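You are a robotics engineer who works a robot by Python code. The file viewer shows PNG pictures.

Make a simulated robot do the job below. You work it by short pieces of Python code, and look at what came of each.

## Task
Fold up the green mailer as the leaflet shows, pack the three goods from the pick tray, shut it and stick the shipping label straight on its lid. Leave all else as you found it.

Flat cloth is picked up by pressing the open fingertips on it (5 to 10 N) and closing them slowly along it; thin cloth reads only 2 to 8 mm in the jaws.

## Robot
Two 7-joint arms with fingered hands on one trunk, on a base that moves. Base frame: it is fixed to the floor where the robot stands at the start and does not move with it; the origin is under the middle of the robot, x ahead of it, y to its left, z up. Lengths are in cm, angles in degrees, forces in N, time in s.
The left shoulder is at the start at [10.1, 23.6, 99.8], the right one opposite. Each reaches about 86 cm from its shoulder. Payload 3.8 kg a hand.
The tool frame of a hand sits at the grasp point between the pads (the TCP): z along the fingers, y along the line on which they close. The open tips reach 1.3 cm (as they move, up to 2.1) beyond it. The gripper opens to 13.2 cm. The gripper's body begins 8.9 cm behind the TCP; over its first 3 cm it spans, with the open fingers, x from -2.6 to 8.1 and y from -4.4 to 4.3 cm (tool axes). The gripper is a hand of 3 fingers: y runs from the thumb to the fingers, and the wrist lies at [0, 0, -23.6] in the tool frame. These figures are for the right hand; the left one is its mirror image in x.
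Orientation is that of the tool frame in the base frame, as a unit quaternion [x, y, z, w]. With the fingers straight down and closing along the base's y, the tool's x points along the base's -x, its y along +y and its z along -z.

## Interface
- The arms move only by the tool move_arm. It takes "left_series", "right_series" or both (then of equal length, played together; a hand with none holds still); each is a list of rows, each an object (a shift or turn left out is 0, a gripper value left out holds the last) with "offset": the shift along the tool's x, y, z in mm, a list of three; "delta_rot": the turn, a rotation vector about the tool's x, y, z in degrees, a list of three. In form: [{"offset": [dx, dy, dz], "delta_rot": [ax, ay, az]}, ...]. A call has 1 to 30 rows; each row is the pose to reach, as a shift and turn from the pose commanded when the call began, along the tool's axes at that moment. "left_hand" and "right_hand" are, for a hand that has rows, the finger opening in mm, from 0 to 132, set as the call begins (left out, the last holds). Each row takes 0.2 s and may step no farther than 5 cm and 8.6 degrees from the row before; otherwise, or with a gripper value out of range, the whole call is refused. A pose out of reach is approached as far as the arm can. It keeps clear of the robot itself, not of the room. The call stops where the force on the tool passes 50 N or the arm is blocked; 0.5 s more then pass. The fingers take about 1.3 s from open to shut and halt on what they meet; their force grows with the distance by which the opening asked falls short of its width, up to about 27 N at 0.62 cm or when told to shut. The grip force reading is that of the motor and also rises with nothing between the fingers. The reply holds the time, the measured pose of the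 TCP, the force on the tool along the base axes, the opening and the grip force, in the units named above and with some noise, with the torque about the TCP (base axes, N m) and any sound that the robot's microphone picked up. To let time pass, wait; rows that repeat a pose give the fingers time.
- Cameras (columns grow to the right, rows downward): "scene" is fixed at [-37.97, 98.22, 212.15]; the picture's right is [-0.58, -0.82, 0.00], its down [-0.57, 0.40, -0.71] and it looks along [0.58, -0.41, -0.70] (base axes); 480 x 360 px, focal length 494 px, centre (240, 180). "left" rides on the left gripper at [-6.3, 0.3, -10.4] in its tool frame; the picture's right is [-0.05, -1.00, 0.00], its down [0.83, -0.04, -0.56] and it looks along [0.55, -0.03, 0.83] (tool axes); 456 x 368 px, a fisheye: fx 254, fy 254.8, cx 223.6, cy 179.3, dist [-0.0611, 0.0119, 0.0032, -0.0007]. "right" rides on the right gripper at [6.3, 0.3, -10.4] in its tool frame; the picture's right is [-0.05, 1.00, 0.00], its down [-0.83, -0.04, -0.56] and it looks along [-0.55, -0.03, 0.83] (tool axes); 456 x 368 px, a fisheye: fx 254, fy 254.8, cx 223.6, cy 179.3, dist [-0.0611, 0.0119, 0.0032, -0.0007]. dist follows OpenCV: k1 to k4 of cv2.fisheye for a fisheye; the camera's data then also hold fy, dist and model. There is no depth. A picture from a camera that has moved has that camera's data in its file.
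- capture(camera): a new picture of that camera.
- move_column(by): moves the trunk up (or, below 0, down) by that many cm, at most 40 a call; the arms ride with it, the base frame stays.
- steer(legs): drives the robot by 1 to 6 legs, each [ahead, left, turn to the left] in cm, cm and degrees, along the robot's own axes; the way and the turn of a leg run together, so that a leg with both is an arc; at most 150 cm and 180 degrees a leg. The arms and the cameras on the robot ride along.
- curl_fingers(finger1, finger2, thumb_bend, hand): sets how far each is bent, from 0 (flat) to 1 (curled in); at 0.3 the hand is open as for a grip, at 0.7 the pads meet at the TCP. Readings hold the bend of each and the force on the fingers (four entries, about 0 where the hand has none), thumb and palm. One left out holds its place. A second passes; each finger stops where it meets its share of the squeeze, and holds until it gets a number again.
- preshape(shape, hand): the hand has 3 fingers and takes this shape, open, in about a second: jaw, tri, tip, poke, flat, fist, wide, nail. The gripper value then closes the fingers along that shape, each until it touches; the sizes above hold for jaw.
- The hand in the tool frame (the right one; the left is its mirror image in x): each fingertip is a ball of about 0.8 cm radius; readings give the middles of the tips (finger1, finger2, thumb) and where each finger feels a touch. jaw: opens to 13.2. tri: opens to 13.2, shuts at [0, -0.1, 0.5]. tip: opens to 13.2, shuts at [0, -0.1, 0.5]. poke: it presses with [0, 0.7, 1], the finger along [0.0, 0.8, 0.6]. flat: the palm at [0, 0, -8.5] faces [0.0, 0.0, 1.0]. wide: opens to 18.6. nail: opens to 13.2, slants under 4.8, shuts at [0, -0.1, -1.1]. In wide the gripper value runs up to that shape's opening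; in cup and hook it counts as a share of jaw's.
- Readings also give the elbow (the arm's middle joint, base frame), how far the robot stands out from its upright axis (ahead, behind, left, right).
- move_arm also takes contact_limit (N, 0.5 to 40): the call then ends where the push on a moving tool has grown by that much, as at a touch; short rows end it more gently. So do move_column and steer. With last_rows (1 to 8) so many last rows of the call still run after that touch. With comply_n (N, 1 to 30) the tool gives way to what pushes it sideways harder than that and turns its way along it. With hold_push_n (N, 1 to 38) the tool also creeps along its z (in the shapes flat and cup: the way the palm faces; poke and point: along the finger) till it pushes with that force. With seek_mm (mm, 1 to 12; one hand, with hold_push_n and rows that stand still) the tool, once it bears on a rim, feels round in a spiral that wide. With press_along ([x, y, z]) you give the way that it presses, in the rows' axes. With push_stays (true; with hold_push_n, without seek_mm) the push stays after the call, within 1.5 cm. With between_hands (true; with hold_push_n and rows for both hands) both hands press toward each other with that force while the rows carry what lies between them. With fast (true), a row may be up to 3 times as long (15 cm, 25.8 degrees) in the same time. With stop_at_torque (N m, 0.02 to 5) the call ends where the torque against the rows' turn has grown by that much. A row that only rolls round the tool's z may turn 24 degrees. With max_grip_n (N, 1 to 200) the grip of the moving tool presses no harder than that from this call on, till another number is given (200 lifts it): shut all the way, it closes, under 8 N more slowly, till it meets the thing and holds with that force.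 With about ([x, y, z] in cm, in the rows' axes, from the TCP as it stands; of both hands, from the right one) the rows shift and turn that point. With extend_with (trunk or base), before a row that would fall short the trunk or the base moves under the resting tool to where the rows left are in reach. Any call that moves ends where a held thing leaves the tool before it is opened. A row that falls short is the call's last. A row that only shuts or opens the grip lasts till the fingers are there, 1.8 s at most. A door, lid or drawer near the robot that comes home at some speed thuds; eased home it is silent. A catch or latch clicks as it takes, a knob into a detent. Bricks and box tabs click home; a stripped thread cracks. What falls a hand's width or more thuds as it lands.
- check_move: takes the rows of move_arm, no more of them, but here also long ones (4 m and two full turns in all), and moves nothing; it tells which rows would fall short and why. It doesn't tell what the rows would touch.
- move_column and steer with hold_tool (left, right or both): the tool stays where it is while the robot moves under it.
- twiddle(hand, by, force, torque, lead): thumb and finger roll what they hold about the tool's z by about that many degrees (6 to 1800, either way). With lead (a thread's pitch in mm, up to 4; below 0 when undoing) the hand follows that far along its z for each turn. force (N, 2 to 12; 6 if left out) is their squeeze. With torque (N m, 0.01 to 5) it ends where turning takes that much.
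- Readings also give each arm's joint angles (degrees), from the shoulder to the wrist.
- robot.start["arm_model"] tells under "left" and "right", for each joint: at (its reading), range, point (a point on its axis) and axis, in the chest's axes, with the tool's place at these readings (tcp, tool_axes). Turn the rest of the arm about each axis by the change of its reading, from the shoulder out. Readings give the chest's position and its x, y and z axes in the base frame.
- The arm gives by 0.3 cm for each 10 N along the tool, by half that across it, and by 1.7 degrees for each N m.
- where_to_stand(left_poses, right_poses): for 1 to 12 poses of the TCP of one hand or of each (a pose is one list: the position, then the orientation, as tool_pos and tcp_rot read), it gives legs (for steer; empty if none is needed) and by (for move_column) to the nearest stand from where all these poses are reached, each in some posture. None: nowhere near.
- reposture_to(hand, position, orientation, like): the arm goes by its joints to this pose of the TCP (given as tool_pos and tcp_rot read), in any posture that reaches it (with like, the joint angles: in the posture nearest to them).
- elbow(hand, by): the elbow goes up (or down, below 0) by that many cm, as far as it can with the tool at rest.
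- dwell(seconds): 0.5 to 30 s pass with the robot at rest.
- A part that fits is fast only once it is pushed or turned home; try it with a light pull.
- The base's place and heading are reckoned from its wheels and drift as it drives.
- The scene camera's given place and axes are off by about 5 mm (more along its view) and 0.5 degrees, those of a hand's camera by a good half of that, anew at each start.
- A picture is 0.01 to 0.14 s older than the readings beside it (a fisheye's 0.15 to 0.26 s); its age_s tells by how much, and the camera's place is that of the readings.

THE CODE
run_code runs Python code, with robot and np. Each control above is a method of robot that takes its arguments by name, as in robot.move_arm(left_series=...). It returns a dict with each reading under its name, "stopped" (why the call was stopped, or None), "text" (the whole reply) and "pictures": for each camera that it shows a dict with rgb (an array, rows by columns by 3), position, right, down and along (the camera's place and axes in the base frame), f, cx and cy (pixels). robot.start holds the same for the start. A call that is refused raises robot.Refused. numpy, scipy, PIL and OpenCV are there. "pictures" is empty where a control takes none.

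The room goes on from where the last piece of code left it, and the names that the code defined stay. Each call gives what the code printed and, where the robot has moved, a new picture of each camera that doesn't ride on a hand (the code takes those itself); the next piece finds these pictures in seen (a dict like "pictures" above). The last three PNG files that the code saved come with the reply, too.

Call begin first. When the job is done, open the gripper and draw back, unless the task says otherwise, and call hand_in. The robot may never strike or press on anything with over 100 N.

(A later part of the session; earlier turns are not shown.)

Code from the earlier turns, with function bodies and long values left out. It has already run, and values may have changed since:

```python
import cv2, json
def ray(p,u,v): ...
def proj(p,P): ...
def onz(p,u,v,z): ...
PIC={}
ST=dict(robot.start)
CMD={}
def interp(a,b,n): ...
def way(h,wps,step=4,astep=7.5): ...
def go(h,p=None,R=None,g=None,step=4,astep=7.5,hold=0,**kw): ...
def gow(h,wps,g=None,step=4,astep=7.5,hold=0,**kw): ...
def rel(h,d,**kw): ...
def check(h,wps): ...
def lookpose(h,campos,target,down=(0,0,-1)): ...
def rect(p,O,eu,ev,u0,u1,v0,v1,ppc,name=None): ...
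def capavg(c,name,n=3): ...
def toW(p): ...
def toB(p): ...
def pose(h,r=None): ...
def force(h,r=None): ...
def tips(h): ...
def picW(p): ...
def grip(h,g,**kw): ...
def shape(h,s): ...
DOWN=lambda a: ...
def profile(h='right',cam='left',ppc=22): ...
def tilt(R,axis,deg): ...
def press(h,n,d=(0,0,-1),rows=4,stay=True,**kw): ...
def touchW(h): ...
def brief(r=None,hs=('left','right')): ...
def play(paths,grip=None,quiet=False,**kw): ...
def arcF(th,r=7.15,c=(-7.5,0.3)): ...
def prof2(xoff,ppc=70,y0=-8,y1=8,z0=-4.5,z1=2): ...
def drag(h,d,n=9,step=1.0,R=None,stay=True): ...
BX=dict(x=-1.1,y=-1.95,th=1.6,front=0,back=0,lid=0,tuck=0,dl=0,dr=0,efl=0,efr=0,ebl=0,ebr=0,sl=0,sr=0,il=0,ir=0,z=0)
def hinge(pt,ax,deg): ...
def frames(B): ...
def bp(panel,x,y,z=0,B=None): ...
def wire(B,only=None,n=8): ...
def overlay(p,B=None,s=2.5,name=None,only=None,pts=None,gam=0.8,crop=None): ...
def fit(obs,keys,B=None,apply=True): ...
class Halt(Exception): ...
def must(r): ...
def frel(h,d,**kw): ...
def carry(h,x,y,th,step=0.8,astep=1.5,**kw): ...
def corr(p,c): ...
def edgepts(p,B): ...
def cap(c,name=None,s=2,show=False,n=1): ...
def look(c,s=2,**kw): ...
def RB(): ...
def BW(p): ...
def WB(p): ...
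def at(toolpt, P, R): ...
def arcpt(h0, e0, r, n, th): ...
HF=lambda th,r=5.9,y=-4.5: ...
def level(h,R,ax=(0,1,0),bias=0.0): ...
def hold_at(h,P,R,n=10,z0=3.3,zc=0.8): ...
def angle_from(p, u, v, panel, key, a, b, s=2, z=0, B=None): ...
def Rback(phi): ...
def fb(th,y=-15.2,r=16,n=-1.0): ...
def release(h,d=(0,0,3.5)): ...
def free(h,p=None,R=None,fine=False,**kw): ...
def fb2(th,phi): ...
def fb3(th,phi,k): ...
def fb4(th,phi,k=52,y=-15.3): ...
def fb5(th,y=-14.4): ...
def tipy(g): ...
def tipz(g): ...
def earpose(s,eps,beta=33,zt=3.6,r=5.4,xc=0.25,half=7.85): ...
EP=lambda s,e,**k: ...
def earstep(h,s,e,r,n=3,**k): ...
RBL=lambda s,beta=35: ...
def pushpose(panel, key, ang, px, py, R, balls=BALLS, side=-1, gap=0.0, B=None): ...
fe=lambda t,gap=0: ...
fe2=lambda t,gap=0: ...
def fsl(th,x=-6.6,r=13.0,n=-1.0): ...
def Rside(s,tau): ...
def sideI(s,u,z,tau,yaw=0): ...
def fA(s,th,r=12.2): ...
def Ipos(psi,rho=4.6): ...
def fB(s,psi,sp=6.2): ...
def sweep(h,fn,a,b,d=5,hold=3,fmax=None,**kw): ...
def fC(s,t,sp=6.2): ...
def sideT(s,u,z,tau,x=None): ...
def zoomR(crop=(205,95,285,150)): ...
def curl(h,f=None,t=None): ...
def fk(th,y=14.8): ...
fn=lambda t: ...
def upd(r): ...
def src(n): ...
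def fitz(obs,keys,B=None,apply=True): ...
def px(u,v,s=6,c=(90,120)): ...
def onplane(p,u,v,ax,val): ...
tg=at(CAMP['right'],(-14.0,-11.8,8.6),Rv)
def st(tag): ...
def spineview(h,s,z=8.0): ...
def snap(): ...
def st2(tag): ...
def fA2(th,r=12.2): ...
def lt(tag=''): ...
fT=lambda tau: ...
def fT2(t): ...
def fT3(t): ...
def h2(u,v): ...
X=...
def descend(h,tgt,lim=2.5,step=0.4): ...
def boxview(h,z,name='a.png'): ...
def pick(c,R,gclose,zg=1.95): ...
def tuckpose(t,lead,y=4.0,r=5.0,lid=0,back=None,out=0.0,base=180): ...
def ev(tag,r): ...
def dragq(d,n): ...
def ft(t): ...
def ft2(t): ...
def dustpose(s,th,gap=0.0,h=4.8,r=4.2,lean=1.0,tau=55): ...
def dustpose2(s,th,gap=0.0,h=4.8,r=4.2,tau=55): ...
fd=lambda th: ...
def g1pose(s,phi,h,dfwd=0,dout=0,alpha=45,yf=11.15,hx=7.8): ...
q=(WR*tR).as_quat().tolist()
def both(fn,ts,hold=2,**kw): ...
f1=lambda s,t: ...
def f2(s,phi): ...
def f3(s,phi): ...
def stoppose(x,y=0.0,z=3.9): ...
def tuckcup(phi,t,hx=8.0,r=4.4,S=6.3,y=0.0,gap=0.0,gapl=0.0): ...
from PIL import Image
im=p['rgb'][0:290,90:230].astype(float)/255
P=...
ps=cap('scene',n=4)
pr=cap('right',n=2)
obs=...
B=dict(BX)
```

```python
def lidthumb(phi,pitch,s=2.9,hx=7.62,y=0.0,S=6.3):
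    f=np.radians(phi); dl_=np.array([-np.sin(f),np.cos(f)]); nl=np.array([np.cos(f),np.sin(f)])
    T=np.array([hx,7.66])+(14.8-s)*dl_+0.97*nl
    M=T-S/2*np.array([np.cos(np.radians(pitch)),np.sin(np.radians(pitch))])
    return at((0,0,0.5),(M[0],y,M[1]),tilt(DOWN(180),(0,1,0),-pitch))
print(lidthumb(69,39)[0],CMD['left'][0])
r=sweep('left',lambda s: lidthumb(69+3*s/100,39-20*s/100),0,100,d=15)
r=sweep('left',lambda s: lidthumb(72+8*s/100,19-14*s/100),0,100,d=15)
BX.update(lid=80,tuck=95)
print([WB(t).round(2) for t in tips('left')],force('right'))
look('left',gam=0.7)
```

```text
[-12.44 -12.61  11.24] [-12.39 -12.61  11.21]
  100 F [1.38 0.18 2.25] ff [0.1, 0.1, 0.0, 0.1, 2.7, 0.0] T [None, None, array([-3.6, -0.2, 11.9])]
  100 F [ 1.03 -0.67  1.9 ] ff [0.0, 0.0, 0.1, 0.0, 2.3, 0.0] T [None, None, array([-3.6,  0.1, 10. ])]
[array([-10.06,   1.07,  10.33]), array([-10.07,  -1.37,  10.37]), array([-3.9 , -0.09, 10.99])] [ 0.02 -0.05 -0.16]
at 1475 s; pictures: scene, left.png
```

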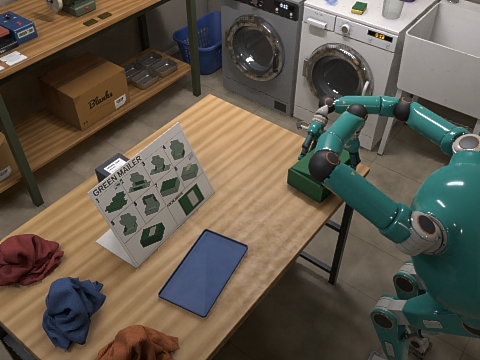

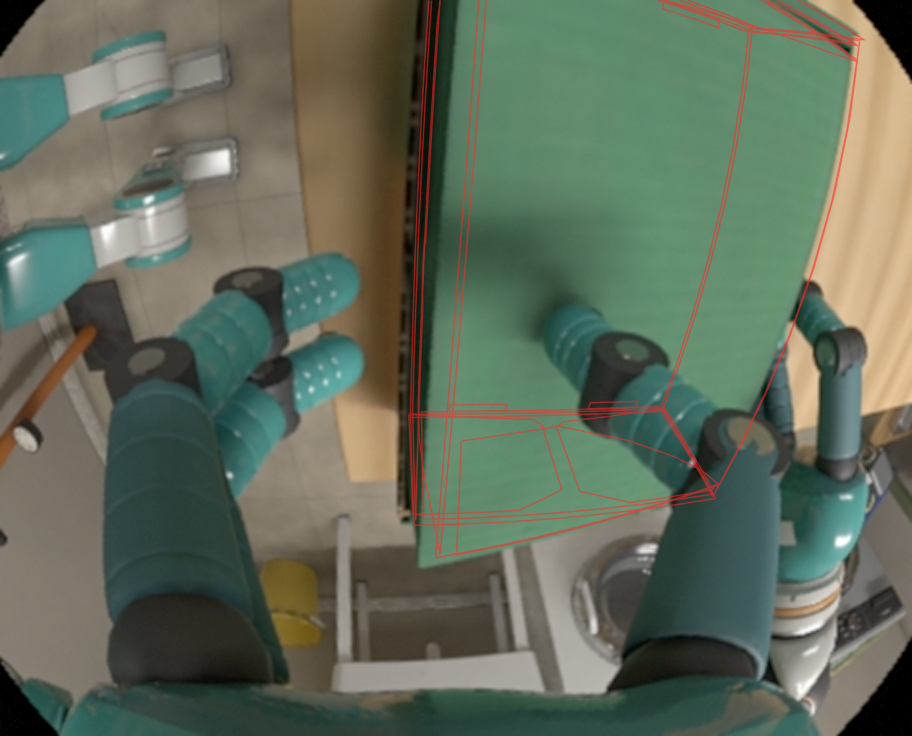

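```python
r=sweep('left',lambda s: lidthumb(80+8*s/100,5-5*s/100,s=3.2),0,100,d=15)
print(r['text'][-400:])
r=press('left',7,rows=8)
print(r['text'][-900:])
print([WB(t).round(2) for t in tips('left')],force('left'))
BX.update(lid=90,tuck=90)
look('left',gam=0.7)
```

```text
100 F [-0.33  0.18  2.15] ff [0.1, 0.0, 0.0, 0.0, 2.2, 0.0] T [None, None, array([-3.6,  0.1,  8.4])]
: [105.8, 53.2, -65.5, 67.3, -44.7, 65.3, -70.8]
right_elbow: [52.94, -44.77, 97.72]
left joints allow a turn about the tool's z of: [250.0, -110.0]
trunk travel left (down, up): [-30.3, 17.8]
robot x, y, heading: [4.52, -20.45, 16.5]
stands out: [72.6, 28.9, 34.0, 44.0]
chest position: [9.79, -19.25, 100.58]
chest axes: [[0.8094, 0.2451, -0.5337], [-0.2898, 0.9571, 0.0], [0.5108, 0.1547, 0.8457]]
L p [-13.64 -12.63   8.83] z [ 0. -0. -1.] y [-1.    0.06 -0.  ] F [-0.1 -0.2  2.1] w 4.72 ff [0.0, 0.0, 2.3, 0.0] T [None, None, array([ -9.97, -12.76,   7.44])]
 45.5, -87.0, 99.5, -68.1, 84.5, 78.8]
left_elbow: [33.88, 18.12, 113.7]
right_tool_pos: [65.17, -4.54, 84.02]
right_tcp_rot: [0.868, 0.178, -0.095, -0.453]
right_force: [-0.5, -0.3, 0.8]
right_mean force: [0.18, 0.01, -0.02]
right_ft_torque: [0.01, -0.01, 0.01]
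right_width: 0.02
right_grip_force: 27.2
right_shape: jaw
right_bend: [0.73, 0.73, 0.72]
right_finger forces: [0.1, 0.1, 0.0, 0.1, 0.0, 0.1]
right_fingertips: [[1.21, 0.19, 0.26], [-1.2, 0.2, 0.35], [-0.01, -0.03, 0.11]]
right_joint angles: [105.8, 53.2, -65.5, 67.3, -44.7, 65.3, -70.8]
right_elbow: [52.94, -44.77, 97.72]
left joints allow a turn about the tool's z of: [250.0, -110.0]
trunk travel left (down, up): [-30.3, 17.8]
robot x, y, heading: [4.52, -20.45, 16.5]
stands out: [72.6, 28.9, 34.0, 44.0]
chest position: [9.8, -19.25, 100.58]
chest axes: [[0.8094, 0.245, -0.5337], [-0.2898, 0.9571, 0.0], [0.5108, 0.1547, 0.8456]]
[array([-10.14,   1.11,   8.35]), array([-10.16,  -1.33,   8.38]), array([-3.95, -0.07,  8.46])] [-0.08 -0.2   2.09]
at 1479 s; pictures: scene, left.png
```

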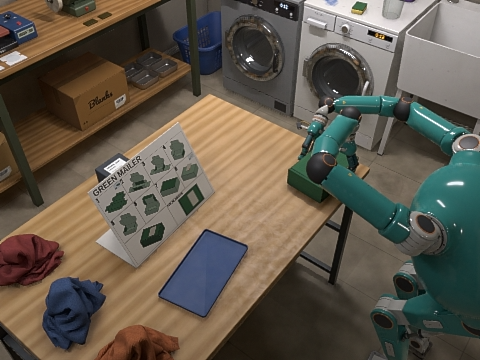

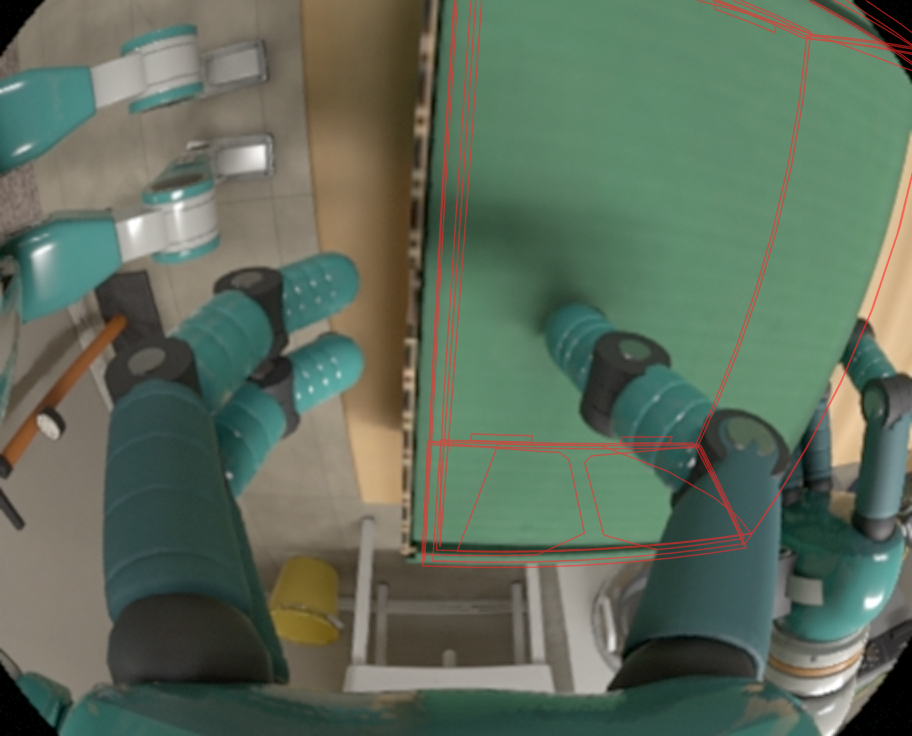

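```python
print(r['text'][:500]); print(r['stopped'])
r=press('left',4,rows=8)
print(r['text'][:400])
print([WB(t).round(2) for t in tips('left')],force('left'))
```

```text
t: 1479.4
left_tool_pos: [49.07, -8.22, 88.83]
left_tcp_rot: [0.783, -0.623, 0.002, -0.001]
left_force: [0.9, 0.2, 2.5]
left_mean force: [-0.02, -0.21, 2.09]
left_still pressing with: 7
left_ft_torque: [0.03, -0.1, -0.02]
left_width: 4.72
left_grip_force: 0.1
left_shape: jaw
left_bend: [0.56, 0.56, 0.56]
left_finger forces: [0.0, 0.0, 0.0, 0.0, 2.3, 0.0]
left_fingertips: [[-1.22, 3.05, 0.47], [1.22, 3.07, 0.44], [-0.03, -3.14, 0.38]]
left_touch: [-, -, [-0.11, -3.66, 1.4]]
left_joint angles: [14
None
L p [-13.62 -12.64   8.85] z [ 0. -0. -1.] y [-1.    0.06 -0.  ] F [0.4 0.1 4. ] w 4.57 ff [0.0, 0.0, 2.6, 0.0] T [None, None, array([-10.  , -12.74,   7.5 ])]
t: 1481.2
left_tool_pos: [49.09, -8.22, 88.85]
left_tcp_rot: [0.783, -0.622, 0.002, 0.0]
left_force: [0.3, -0.3, 1.8]
left_mean force: [0.32, 0.2, 4.0]
left_still pressing with: 4
left_ft_torque: [0.02, -0.09, 0.02]
left_width: 4.57
left_grip_force: 0.1
left_shape: jaw
left_bend: [0.56, 0.56, 0.56]
left_finger forces: [0.0, 0.0, 0.1, 0.0, 2.6, 0.0]
left_fingertips: [[-1.22, 3.05, 0.47], [1.22, 3.0
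[array([-10.13,   1.1 ,   8.37]), array([-10.14,  -1.34,   8.41]), array([-3.93, -0.07,  8.48])] [0.36 0.1  4.  ]
at 1481 s; pictures: scene
```

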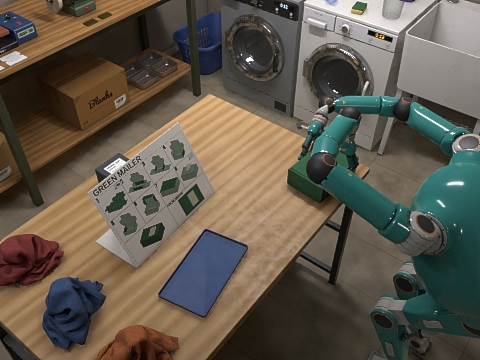

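```python
r=upd(robot.dwell(seconds=6)); print(force('left'),[WB(t).round(2) for t in tips('left')])
release('left',(0,0,5))
frel('left',(0,0,4)) if False else None
print(force('left'),[WB(t).round(2) for t in tips('left')])
r=upd(robot.dwell(seconds=2))
look('left',gam=0.7); look('right',gam=0.7)
```

```text
[0.28 0.23 3.85] [array([-10.3 ,   1.02,   8.4 ]), array([-10.32,  -1.42,   8.44]), array([-4.  , -0.2 ,  8.55])]
[ 0.26 -0.18 -0.7 ] [array([-10.11,   1.16,  13.13]), array([-10.12,  -1.28,  13.17]), array([-3.8 ,  0.04, 13.13])]
at 1490 s; pictures: scene, left.png, right.png
```

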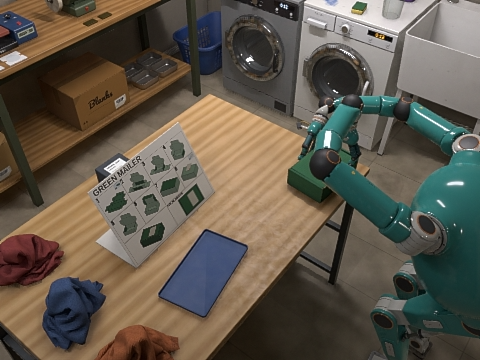

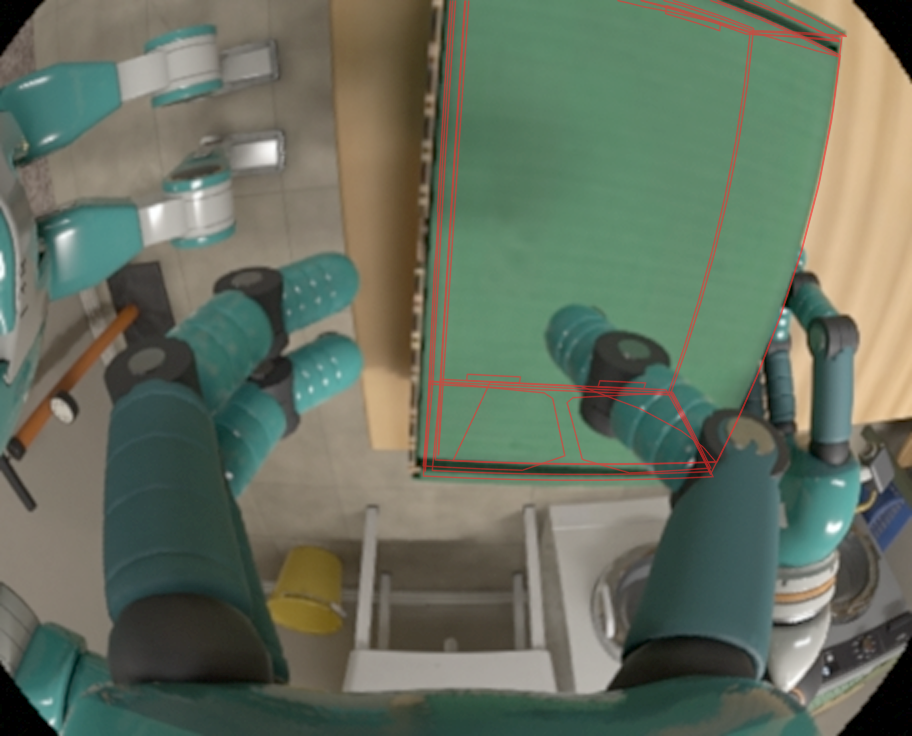

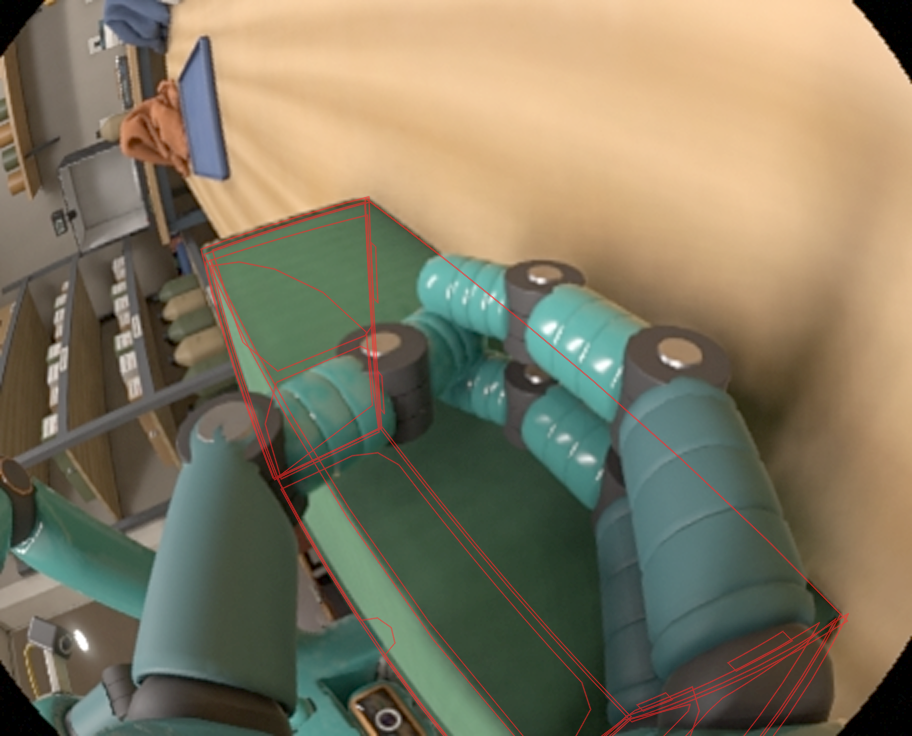

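```python
p,R=CMD['right']
free('right',p+[2.5,-0.5,1],step=1.5)
free('right',p+[4,-6,12],step=3)
free('left',CMD['left'][0]+[3,6,10])
print(pose('right')[0],ST['right_joint angles'],ST['left_joint angles'])
look('left',gam=0.7); look('right',gam=0.7)
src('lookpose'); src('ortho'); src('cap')
```

```text
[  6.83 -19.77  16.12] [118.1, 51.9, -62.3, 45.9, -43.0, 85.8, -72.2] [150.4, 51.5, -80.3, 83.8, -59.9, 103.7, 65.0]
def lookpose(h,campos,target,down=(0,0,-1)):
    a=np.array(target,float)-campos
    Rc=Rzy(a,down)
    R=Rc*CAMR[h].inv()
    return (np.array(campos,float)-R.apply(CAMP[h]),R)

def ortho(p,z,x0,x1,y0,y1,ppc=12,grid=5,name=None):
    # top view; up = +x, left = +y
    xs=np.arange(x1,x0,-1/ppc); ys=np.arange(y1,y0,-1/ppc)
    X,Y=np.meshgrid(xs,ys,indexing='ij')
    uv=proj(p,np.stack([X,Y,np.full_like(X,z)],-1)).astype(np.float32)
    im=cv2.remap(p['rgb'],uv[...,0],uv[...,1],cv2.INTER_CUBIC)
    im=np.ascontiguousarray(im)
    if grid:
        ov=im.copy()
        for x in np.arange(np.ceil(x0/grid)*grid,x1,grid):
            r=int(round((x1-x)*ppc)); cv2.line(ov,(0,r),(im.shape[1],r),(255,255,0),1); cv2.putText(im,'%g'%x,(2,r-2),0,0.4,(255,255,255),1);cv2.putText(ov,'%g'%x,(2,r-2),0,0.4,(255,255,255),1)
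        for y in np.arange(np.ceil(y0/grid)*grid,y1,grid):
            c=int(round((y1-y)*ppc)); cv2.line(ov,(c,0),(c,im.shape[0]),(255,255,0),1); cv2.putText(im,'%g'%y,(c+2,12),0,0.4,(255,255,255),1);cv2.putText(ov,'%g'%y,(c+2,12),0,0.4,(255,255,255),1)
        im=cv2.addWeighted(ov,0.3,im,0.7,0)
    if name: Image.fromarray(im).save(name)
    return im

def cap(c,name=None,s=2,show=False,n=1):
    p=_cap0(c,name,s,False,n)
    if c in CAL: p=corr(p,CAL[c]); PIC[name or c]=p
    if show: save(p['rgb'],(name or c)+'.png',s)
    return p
at 1494 s; pictures: scene, left.png, right.png
```

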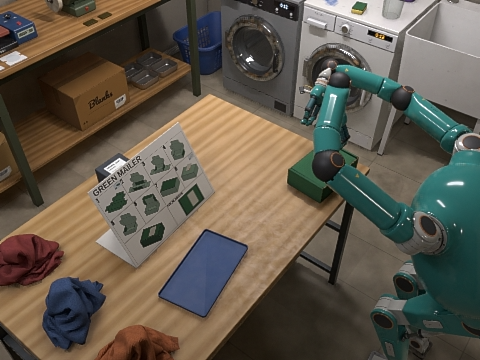

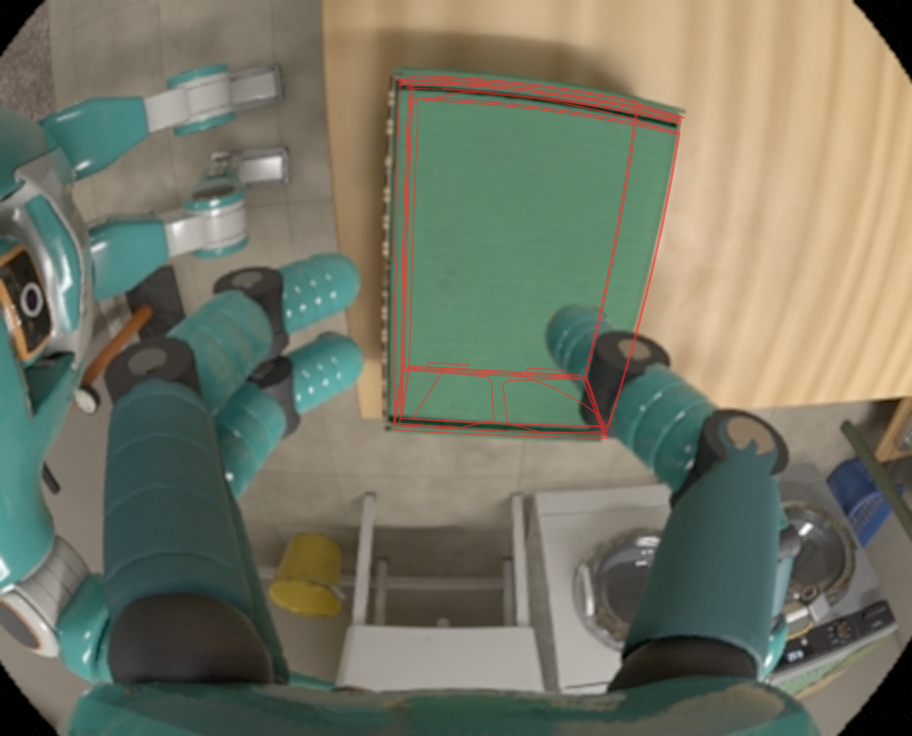

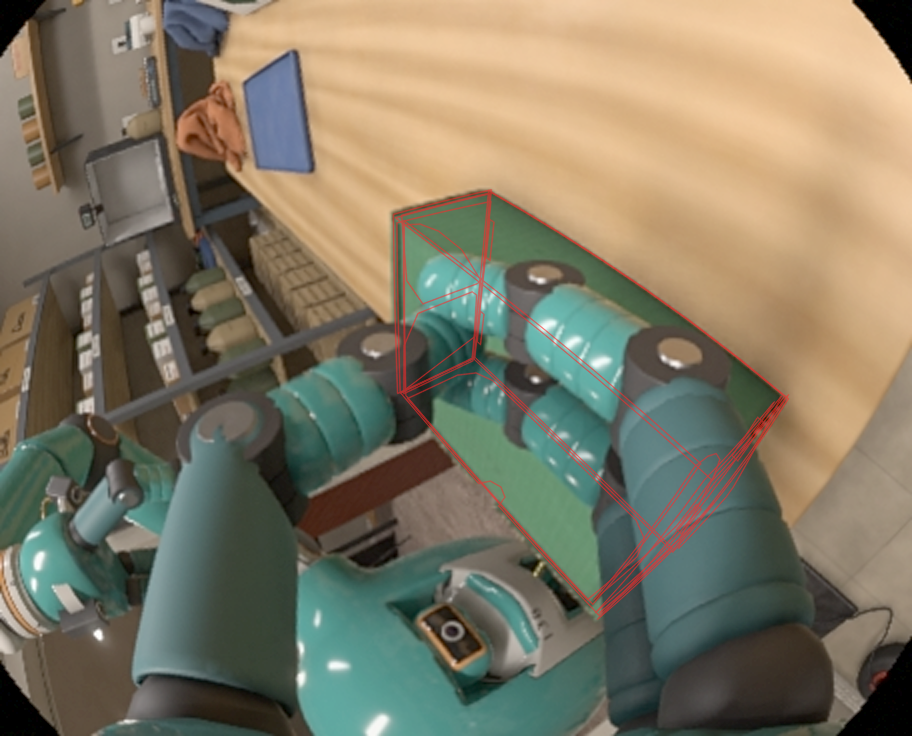

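```python
ps=cap('scene',n=4)
for nm,uv,z in [('far right corner',(211,95),0),('near right',(356,160),0),('far edge left',(0,226),0),('washer1 L',(223,83),-80),('washer1 R',(292,115),-80),('washer2 R',(376,150),-80),('sink leg',(380,155),-80),('bench leg',(196,96),-80),('bench leg2',(38,205),-80),('table leg',(332,283),-80)]:
    print(nm,onz(ps,uv,z) if True else None)
overlay(ps,B=False,s=8,name='s.png',crop=(70,110,230,275),gam=0.8)
tg=lookpose('left',np.array([4.,22,21]),(23.,26,7))
print(tg[0],tg[1].as_matrix().round(2))
check('left',[tg])
```

```text
Traceback (most recent call last):
  File "code224", line 4, in <module>
    print(nm,onz(ps,uv,z) if True else None)
             ~~~^^^^^^^^^
TypeError: onz() missing 1 required positional argument: 'z'
at 1494 s; pictures: none, as the robot has not moved
```

```python
for nm,uv,z in [('far right corner',(211,95),0),('near right',(356,160),0),('far edge left',(0,226),0),('washer1 L',(223,83),-80),('washer1 R',(292,115),-80),('washer2 R',(376,150),-80),('sink leg',(380,155),-80),('bench leg',(196,96),-80),('bench leg2',(38,205),-80),('table leg',(332,283),-80)]:
    print(nm,onz(ps,*uv,z))
overlay(ps,B=False,s=6,name='s.png',crop=(70,110,230,275),gam=0.8)
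tg=lookpose('left',np.array([4.,22,21]),(23.,26,7))
print(tg[0],tg[1].as_matrix().round(2))
check('left',[tg])
```

```text
far right corner [ 61.39 -26.77   0.  ]
near right [-12.83 -28.45   0.  ]
far edge left [67.96 78.38  0.  ]
washer1 L [ 141.84 -129.85  -80.  ]
washer1 R [  78.01 -128.95  -80.  ]
washer2 R [  14.07 -131.54  -80.  ]
sink leg [   9.77 -128.7   -80.  ]
bench leg [ 146.64 -104.37  -80.  ]
bench leg2 [146.08  33.87 -80.  ]
table leg [-15.7 -25.4 -80. ]
[13.95 24.09 14.32] [[-0.05 -0.2   0.98]
 [ 0.04  0.98  0.2 ]
 [-1.    0.05 -0.04]]
left hand would fall short: row 1 (row 1: joint 5 at its end (1 is at the shoulder); short by 4.6 cm and 13.0 degrees; another posture of the arm reaches the last pose; with extend_with the robot looks for a place from which the rows are in reach)
left fingertips at the last pose, as now bent (base frame): [[63.8, 37.7, 95.8], [63.7, 37.8, 93.4], [66.7, 32.2, 94.3]]
at 1494 s; pictures: scene, s.png
```

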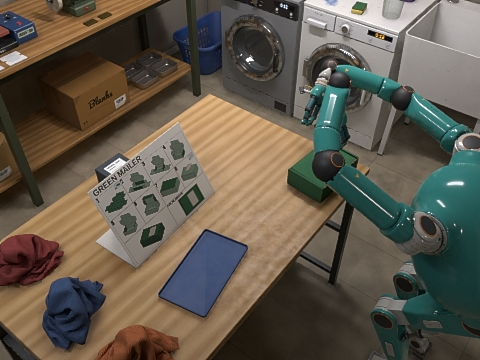

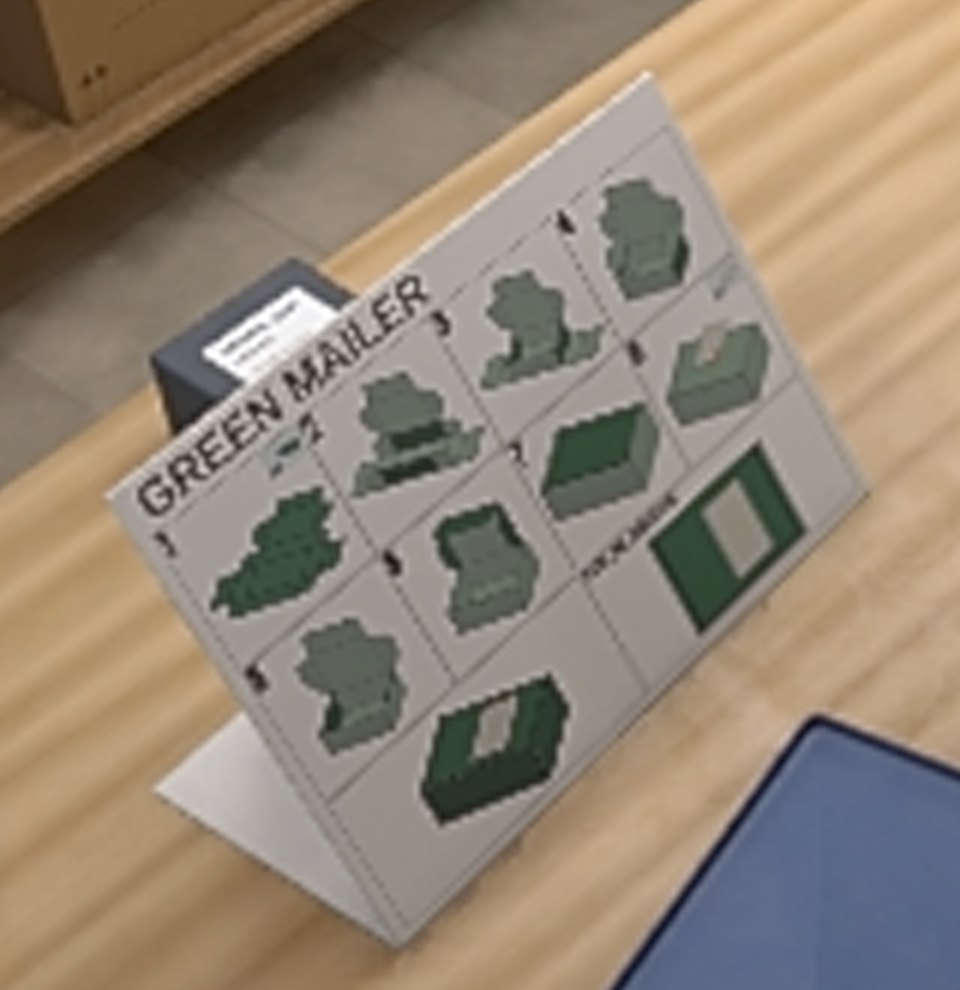

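```python
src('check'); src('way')
for cp in [(2,20,20),(0,18,22)]:
  for dn in [(0,0,-1),(0,-1,-0.5),(0,-1,0),(0,1,0),(0,-1,0.5)]:
    tg=lookpose('left',np.array(cp,float),(22.,27,6),dn)
    print(cp,dn,tg[0].round(1),tg[1].apply([0,0,1]).round(2)); check('left',[tg])
```

```text
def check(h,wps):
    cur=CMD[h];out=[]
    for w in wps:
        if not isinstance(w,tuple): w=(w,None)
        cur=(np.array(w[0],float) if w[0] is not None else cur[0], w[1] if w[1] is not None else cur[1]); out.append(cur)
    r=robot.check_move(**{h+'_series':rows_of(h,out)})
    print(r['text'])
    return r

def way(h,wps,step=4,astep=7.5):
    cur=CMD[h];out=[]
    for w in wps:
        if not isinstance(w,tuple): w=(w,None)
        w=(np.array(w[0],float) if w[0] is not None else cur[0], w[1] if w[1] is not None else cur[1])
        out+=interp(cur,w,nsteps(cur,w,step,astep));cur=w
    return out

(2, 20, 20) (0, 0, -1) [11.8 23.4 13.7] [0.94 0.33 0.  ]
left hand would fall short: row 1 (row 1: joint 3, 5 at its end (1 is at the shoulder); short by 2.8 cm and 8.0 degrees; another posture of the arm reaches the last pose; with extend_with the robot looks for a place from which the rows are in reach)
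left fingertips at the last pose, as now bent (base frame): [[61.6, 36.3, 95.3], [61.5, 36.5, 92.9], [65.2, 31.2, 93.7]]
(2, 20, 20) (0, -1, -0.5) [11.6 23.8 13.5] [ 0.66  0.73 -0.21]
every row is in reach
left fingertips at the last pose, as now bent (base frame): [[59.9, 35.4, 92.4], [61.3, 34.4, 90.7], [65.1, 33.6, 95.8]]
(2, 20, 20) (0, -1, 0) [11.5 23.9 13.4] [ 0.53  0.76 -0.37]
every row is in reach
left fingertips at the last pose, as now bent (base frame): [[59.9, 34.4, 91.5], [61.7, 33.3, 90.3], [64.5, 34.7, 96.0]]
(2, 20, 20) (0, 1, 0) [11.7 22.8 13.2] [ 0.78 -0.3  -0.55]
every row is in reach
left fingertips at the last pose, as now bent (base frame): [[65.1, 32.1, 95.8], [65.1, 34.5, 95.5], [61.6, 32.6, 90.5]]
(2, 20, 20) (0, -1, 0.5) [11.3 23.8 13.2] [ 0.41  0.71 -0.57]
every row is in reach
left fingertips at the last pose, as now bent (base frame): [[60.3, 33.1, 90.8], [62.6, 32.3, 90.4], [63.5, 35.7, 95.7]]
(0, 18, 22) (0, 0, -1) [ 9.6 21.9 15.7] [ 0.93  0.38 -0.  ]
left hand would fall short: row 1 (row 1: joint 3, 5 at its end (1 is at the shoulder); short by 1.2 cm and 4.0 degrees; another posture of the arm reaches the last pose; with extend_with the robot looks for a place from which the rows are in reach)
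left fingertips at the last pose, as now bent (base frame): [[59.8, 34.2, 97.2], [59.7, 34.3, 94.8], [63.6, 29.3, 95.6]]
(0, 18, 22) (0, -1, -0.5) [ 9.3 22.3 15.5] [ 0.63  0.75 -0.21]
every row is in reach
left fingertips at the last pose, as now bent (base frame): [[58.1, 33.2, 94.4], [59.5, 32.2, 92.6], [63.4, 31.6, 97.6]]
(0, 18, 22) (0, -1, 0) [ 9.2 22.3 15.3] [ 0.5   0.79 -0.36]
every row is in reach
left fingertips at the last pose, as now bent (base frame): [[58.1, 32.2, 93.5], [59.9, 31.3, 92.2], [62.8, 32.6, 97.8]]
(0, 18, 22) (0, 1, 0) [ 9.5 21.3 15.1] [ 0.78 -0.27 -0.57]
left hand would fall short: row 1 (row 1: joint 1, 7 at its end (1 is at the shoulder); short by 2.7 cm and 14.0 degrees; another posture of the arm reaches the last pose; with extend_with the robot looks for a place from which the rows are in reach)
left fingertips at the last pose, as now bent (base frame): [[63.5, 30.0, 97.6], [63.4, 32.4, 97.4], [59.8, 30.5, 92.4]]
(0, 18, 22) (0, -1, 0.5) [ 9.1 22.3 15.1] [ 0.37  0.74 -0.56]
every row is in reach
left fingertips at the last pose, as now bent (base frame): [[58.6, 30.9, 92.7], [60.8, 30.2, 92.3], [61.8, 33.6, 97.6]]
at 1494 s; pictures: scene
```

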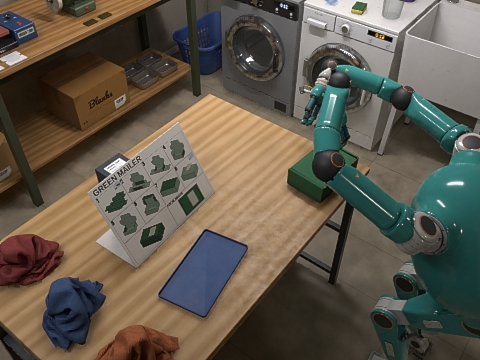

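```python
tg=lookpose('left',np.array([2.,21,20]),(22.,28,7),(0,-1,-0.3))
free('left',np.array([-3.,8,26]),CMD['left'][1])
free('left',tg[0]+[-5,-4,6],tg[1])
free('left',*tg)
upd(robot.dwell(seconds=0.6))
pl=cap('left',n=5); PIC['leaf2']=pl
overlay(pl,B=False,s=2.5,name='l.png',gam=0.9)
```

```text
at 1500 s; pictures: scene, l.png
```

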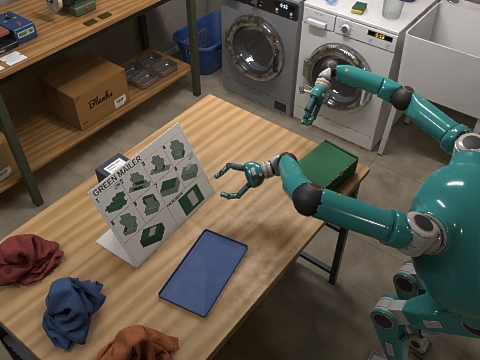

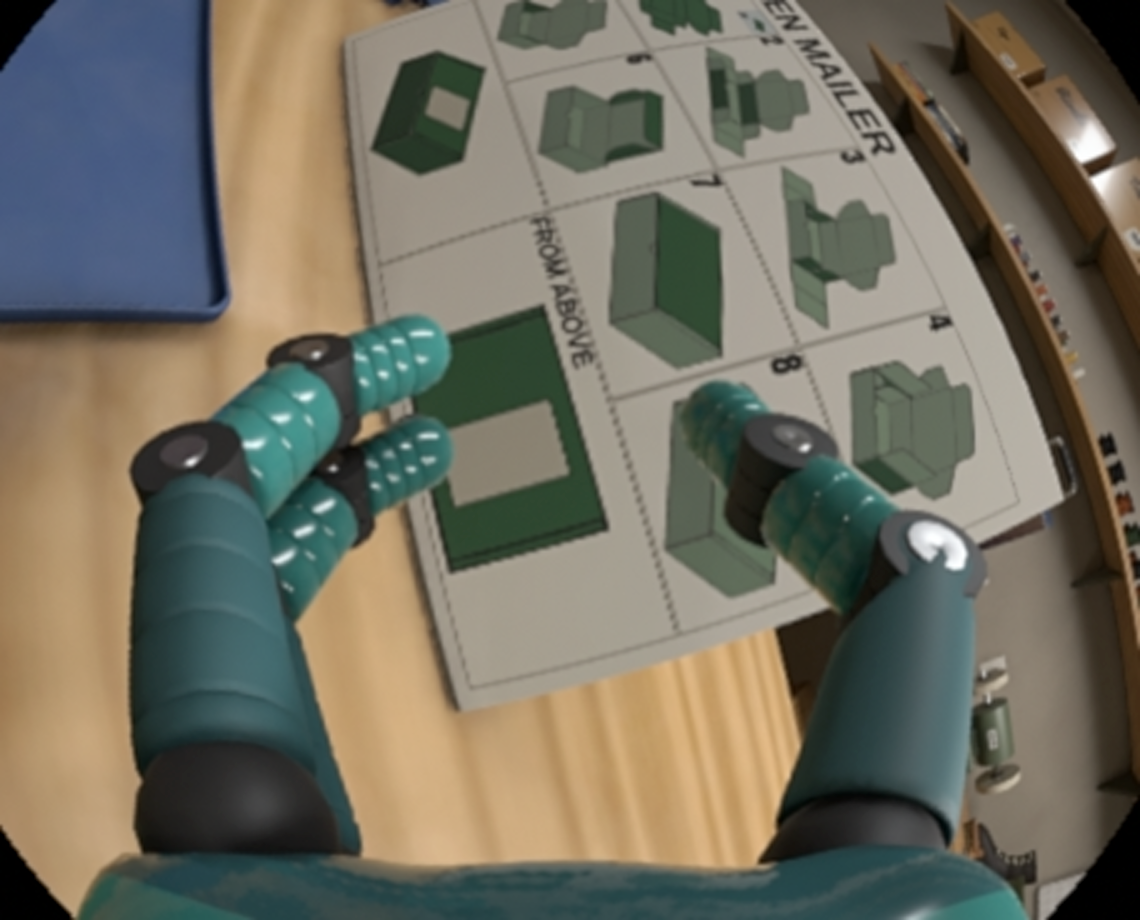

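```python
tg=lookpose('left',np.array([3.,23,19]),(19.,23,3),(0,-1,-0.2))
print(tg[0]); 
free('left',*tg)
upd(robot.dwell(seconds=0.6))
pl=cap('left',n=6); PIC['leaf3']=pl
overlay(pl,B=False,s=2.5,name='l.png',gam=0.9)
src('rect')
```

```text
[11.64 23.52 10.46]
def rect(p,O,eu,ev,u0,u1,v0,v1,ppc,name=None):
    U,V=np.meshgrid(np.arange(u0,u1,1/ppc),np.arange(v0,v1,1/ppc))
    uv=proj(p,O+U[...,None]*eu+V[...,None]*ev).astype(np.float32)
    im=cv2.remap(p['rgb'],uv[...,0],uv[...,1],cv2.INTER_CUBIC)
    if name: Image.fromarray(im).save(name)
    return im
at 1501 s; pictures: scene, l.png
```

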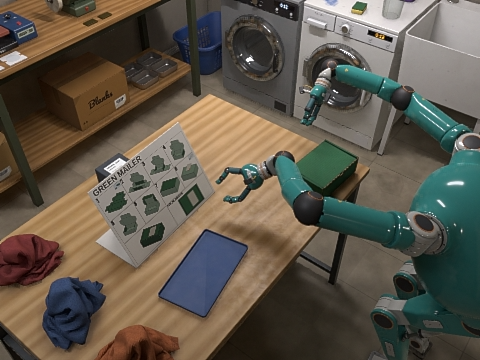

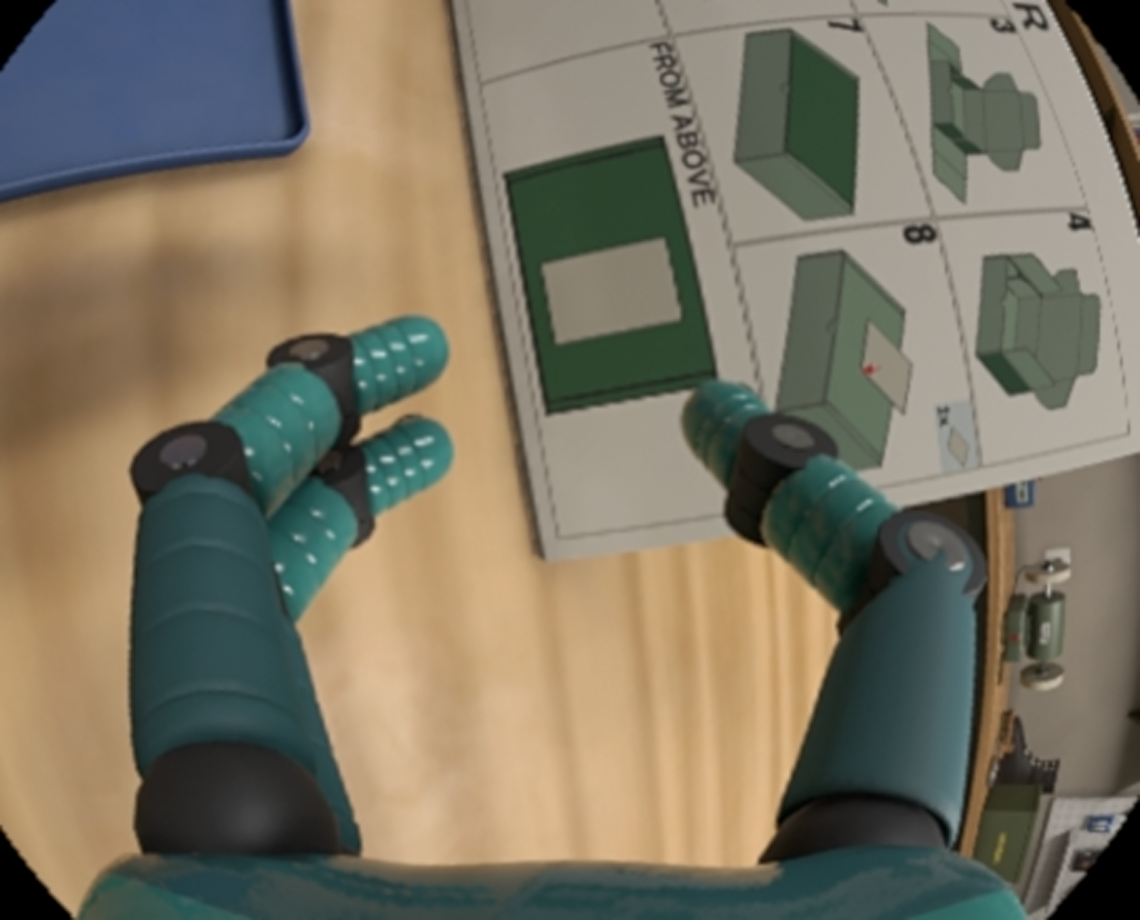

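```python
def ncam(p,u,v,s):
    d=ray(p,(u+0.5)/s-0.5,(v+0.5)/s-0.5); d=np.asarray(d)
    return np.array([d@p['right'],d@p['down']])/(d@p['along'])
srcp=np.array([ncam(pl,*q,2.5) for q in [(504,175),(663,136),(718,378),(548,413)]],np.float32)
dst=np.array([(-7.8,11.6),(7.8,11.6),(7.8,-11.6),(-7.8,-11.6)],np.float32)
H=cv2.getPerspectiveTransform(srcp,dst)
L=np.array([ncam(pl,*q,2.5) for q in [(541,264),(665,238),(682,319),(557,345)]],np.float32)
Lc=cv2.perspectiveTransform(L[None],H)[0]; print(Lc.round(2),Lc.mean(0).round(2))
xs=np.arange(10,-10,-1/30); ys=np.arange(14,-14,-1/30); X,Y=np.meshgrid(xs,ys,indexing='ij')
q=cv2.perspectiveTransform(np.stack([X,Y],-1).astype(np.float32),np.linalg.inv(H))
P=pl['position']+q[...,0:1]*pl['right']+q[...,1:2]*pl['down']+pl['along']
uv=proj(pl,P).astype(np.float32); im=cv2.remap(pl['rgb'],uv[...,0],uv[...,1],cv2.INTER_CUBIC)
Image.fromarray((255*(im/255.)**0.7).astype(np.uint8)).save('r.png')
```

```text
Traceback (most recent call last):
  File "code229", line 7, in <module>
    H=cv2.getPerspectiveTransform(srcp,dst)
cv2.error: OpenCV(4.12.0) /io/opencv/modules/imgproc/src/imgwarp.cpp:3565: error: (-215:Assertion failed) src.checkVector(2, CV_32F) == 4 && dst.checkVector(2, CV_32F) == 4 in function 'getPerspectiveTransform'
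at 1501 s; pictures: none, as the robot has not moved
```

```python
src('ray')
def ncam(p,u,v,s):
    o=ray(p,(u+0.5)/s-0.5,(v+0.5)/s-0.5)
    d=np.asarray(o[1] if isinstance(o,tuple) else o)
    return np.array([d@p['right'],d@p['down']])/(d@p['along'])
srcp=np.array([ncam(pl,*q,2.5) for q in [(504,175),(663,136),(718,378),(548,413)]],np.float32)
H=cv2.getPerspectiveTransform(srcp,dst)
L=np.array([ncam(pl,*q,2.5) for q in [(541,264),(665,238),(682,319),(557,345)]],np.float32)
Lc=cv2.perspectiveTransform(L[None],H)[0]; print(Lc.round(2),Lc.mean(0).round(2))
xs=np.arange(10,-10,-1/30); ys=np.arange(14,-14,-1/30); X,Y=np.meshgrid(xs,ys,indexing='ij')
q=cv2.perspectiveTransform(np.stack([X,Y],-1).astype(np.float32),np.linalg.inv(H))
P=pl['position']+q[...,0:1]*pl['right']+q[...,1:2]*pl['down']+pl['along']
uv=proj(pl,P).astype(np.float32); im=cv2.remap(pl['rgb'],uv[...,0],uv[...,1],cv2.INTER_CUBIC)
Image.fromarray((255*(im/255.)**0.7).astype(np.uint8)).save('r.png')
```

```text
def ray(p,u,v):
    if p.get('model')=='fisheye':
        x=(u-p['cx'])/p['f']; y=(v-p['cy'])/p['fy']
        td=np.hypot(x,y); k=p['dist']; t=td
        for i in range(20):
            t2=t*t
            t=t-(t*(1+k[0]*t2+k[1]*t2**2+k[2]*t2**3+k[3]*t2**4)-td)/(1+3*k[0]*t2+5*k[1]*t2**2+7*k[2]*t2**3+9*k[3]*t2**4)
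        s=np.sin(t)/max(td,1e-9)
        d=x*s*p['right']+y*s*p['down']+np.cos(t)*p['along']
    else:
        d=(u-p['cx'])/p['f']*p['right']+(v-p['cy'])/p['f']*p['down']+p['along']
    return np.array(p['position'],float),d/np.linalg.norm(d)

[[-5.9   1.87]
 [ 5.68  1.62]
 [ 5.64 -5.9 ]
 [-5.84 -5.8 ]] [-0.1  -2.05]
at 1501 s; pictures: r.png
```

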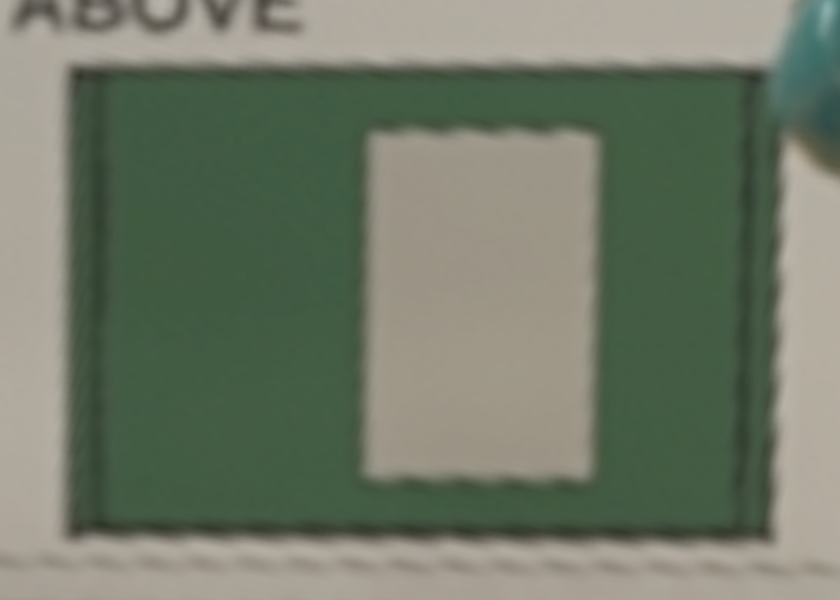

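```python
free('left',CMD['left'][0]+[-10,-2,12])
for cp in [(22,-8,22),(18,-5,25),(26,-12,20)]:
  for dn in [(0,0,-1),(1,-1,-0.5),(-1,1,-0.5)]:
    tg=lookpose('right',np.array(cp,float),(48.,37,5),dn)
    print(cp,dn,tg[0].round(1),tg[1].apply([0,0,1]).round(2)); check('right',[tg])
```

```text
(22, -8, 22) (0, 0, -1) [27.9  2.1 18.7] [0.48 0.83 0.27]
right hand would fall short: row 1 (row 1: the arm is stretched; short by 6.7 cm and 22.0 degrees; no clear posture reaches the last pose from here; it does with the base 10.0 cm ahead and 0.0 to the left and the trunk moved by -15.0; with extend_with the robot looks for a place from which the rows are in reach)
right fingertips at the last pose, as now bent (base frame): [[84.7, 17.8, 99.9], [84.9, 18.4, 97.6], [84.5, 18.0, 98.7]]
(22, -8, 22) (1, -1, -0.5) [27.4  2.3 18.4] [-0.01  1.   -0.05]
right hand would fall short: row 1 (row 1: the arm is stretched; short by 16.8 cm and 85.0 degrees; no clear posture reaches the last pose from here; it does with the base 20.0 cm ahead and 0.0 to the left and the trunk moved by -15.0; with extend_with the robot looks for a place from which the rows are in reach)
right fingertips at the last pose, as now bent (base frame): [[83.0, 17.9, 99.1], [85.1, 18.5, 98.0], [84.0, 18.0, 98.4]]
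(22, -8, 22) (-1, 1, -0.5) [28.2  1.8 18.3] [ 0.88  0.46 -0.12]
right hand would fall short: row 1 (row 1: the arm is stretched; short by 0.7 cm and 2.0 degrees; the last pose is in reach with the trunk moved by -5.0 cm; with extend_with the robot looks for a place from which the rows are in reach)
right fingertips at the last pose, as now bent (base frame): [[86.0, 17.1, 98.6], [84.4, 18.5, 97.5], [85.0, 17.7, 98.3]]
(18, -5, 25) (0, 0, -1) [24.7  4.3 21.1] [0.57 0.79 0.21]
right hand would fall short: row 1 (row 1: joint 7 at its end (1 is at the shoulder); short by 2.7 cm and 9.0 degrees; the last pose is in reach with the trunk moved by -15.0 cm; with extend_with the robot looks for a place from which the rows are in reach)
right fingertips at the last pose, as now bent (base frame): [[81.0, 19.1, 102.3], [81.3, 19.5, 99.9], [80.9, 19.2, 101.1]]
(18, -5, 25) (1, -1, -0.5) [24.3  4.5 20.8] [ 0.08  0.99 -0.11]
right hand would fall short: row 1 (row 1: the arm is stretched; short by 13.7 cm and 68.0 degrees; no clear posture reaches the last pose from here; it does with the base 20.0 cm ahead and 0.0 to the left; with extend_with the robot looks for a place from which the rows are in reach)
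right fingertips at the last pose, as now bent (base frame): [[79.3, 19.3, 101.5], [81.4, 19.7, 100.4], [80.3, 19.2, 100.8]]
(18, -5, 25) (-1, 1, -0.5) [25.   4.  20.7] [ 0.92  0.36 -0.16]
every row is in reach
right fingertips at the last pose, as now bent (base frame): [[82.2, 18.1, 101.0], [80.8, 19.7, 99.9], [81.3, 18.9, 100.7]]
(26, -12, 20) (0, 0, -1) [30.9 -1.2 17.2] [0.39 0.87 0.31]
right hand would fall short: row 1 (row 1: the arm is stretched; short by 11.1 cm and 37.0 degrees; no clear posture reaches the last pose from here; it does with the base 20.0 cm ahead and 0.0 to the left; with extend_with the robot looks for a place from which the rows are in reach)
right fingertips at the last pose, as now bent (base frame): [[88.5, 15.5, 98.4], [88.7, 16.2, 96.1], [88.4, 15.7, 97.2]]
(26, -12, 20) (1, -1, -0.5) [30.4 -1.1 17. ] [-0.1   0.99  0.  ]
right hand would fall short: row 1 (row 1: the arm is stretched; short by 19.4 cm and 100.0 degrees; no clear posture reaches the last pose from here; it does with the base 30.0 cm ahead and 0.0 to the left; with extend_with the robot looks for a place from which the rows are in reach)
right fingertips at the last pose, as now bent (base frame): [[86.9, 15.4, 97.6], [88.8, 16.3, 96.5], [87.8, 15.6, 96.9]]
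(26, -12, 20) (-1, 1, -0.5) [31.3 -1.5 16.8] [ 0.83  0.55 -0.09]
right hand would fall short: row 1 (row 1: the arm is stretched; short by 3.8 cm and 8.0 degrees; no clear posture reaches the last pose from here; it does with the base 10.0 cm ahead and 0.0 to the left; with extend_with the robot looks for a place from which the rows are in reach)
right fingertips at the last pose, as now bent (base frame): [[89.9, 14.9, 97.0], [88.2, 16.2, 96.1], [88.9, 15.5, 96.8]]
at 1502 s; pictures: scene
```

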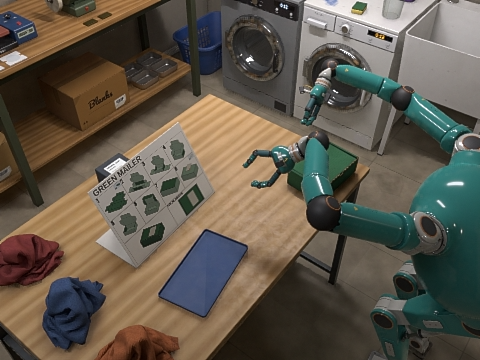

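```python
tg=lookpose('right',np.array([20.,-8,24]),(46.,37,5),(-1,1,-0.5))
free('right',CMD['right'][0]+[3,0,9],g=100)
free('right',*tg)
upd(robot.dwell(seconds=0.6))
pr=cap('right',n=6); PIC['disp1']=pr
overlay(pr,B=False,s=2.5,name='r.png',gam=0.8)
overlay(pr,B=False,s=8,name='c.png',gam=0.7,crop=(170,125,290,235))
```

```text
>> ['right hand out of reach, approached as far as the arm can: row 2 (row 2: the arm is stretched; short by 0.3 cm and 0.0 degrees)']
  [right off by 3.54 cm 0.3 deg] chest axes: [[0.8086, 0.2447, -0.5351], [-0.2898, 0.9571, -0.0001], [0.5121, 0.1551, 0.8448]]
Traceback (most recent call last):
  File "code232", line 3, in <module>
    free('right',CMD['right'][0]+[3,0,9],g=100)
    ~~~~^^^^^^^^^^^^^^^^^^^^^^^^^^^^^^^^^^^^^^^
  File "code58", line 16, in free
    if np.linalg.norm(m[0]-tgt[0])>1.5 or np.degrees((m[1].inv()*tgt[1]).magnitude())>5: raise Halt('short '+h+str(m[0])+[l for l in r['text'].split('\n') if 'reach' in l].__str__())
                                                                                         ^^^^^^^^^^^^^^^^^^^^^^^^^^^^^^^^^^^^^^^^^^^^^^^^^^^^^^^^^^^^^^^^^^^^^^^^^^^^^^^^^^^^^^^^^^^^^
Halt: short right[  8.55 -19.58  21.77]['right hand out of reach, approached as far as the arm can: row 2 (row 2: the arm is stretched; short by 0.3 cm and 0.0 degrees)']
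at 1503 s; pictures: scene
```

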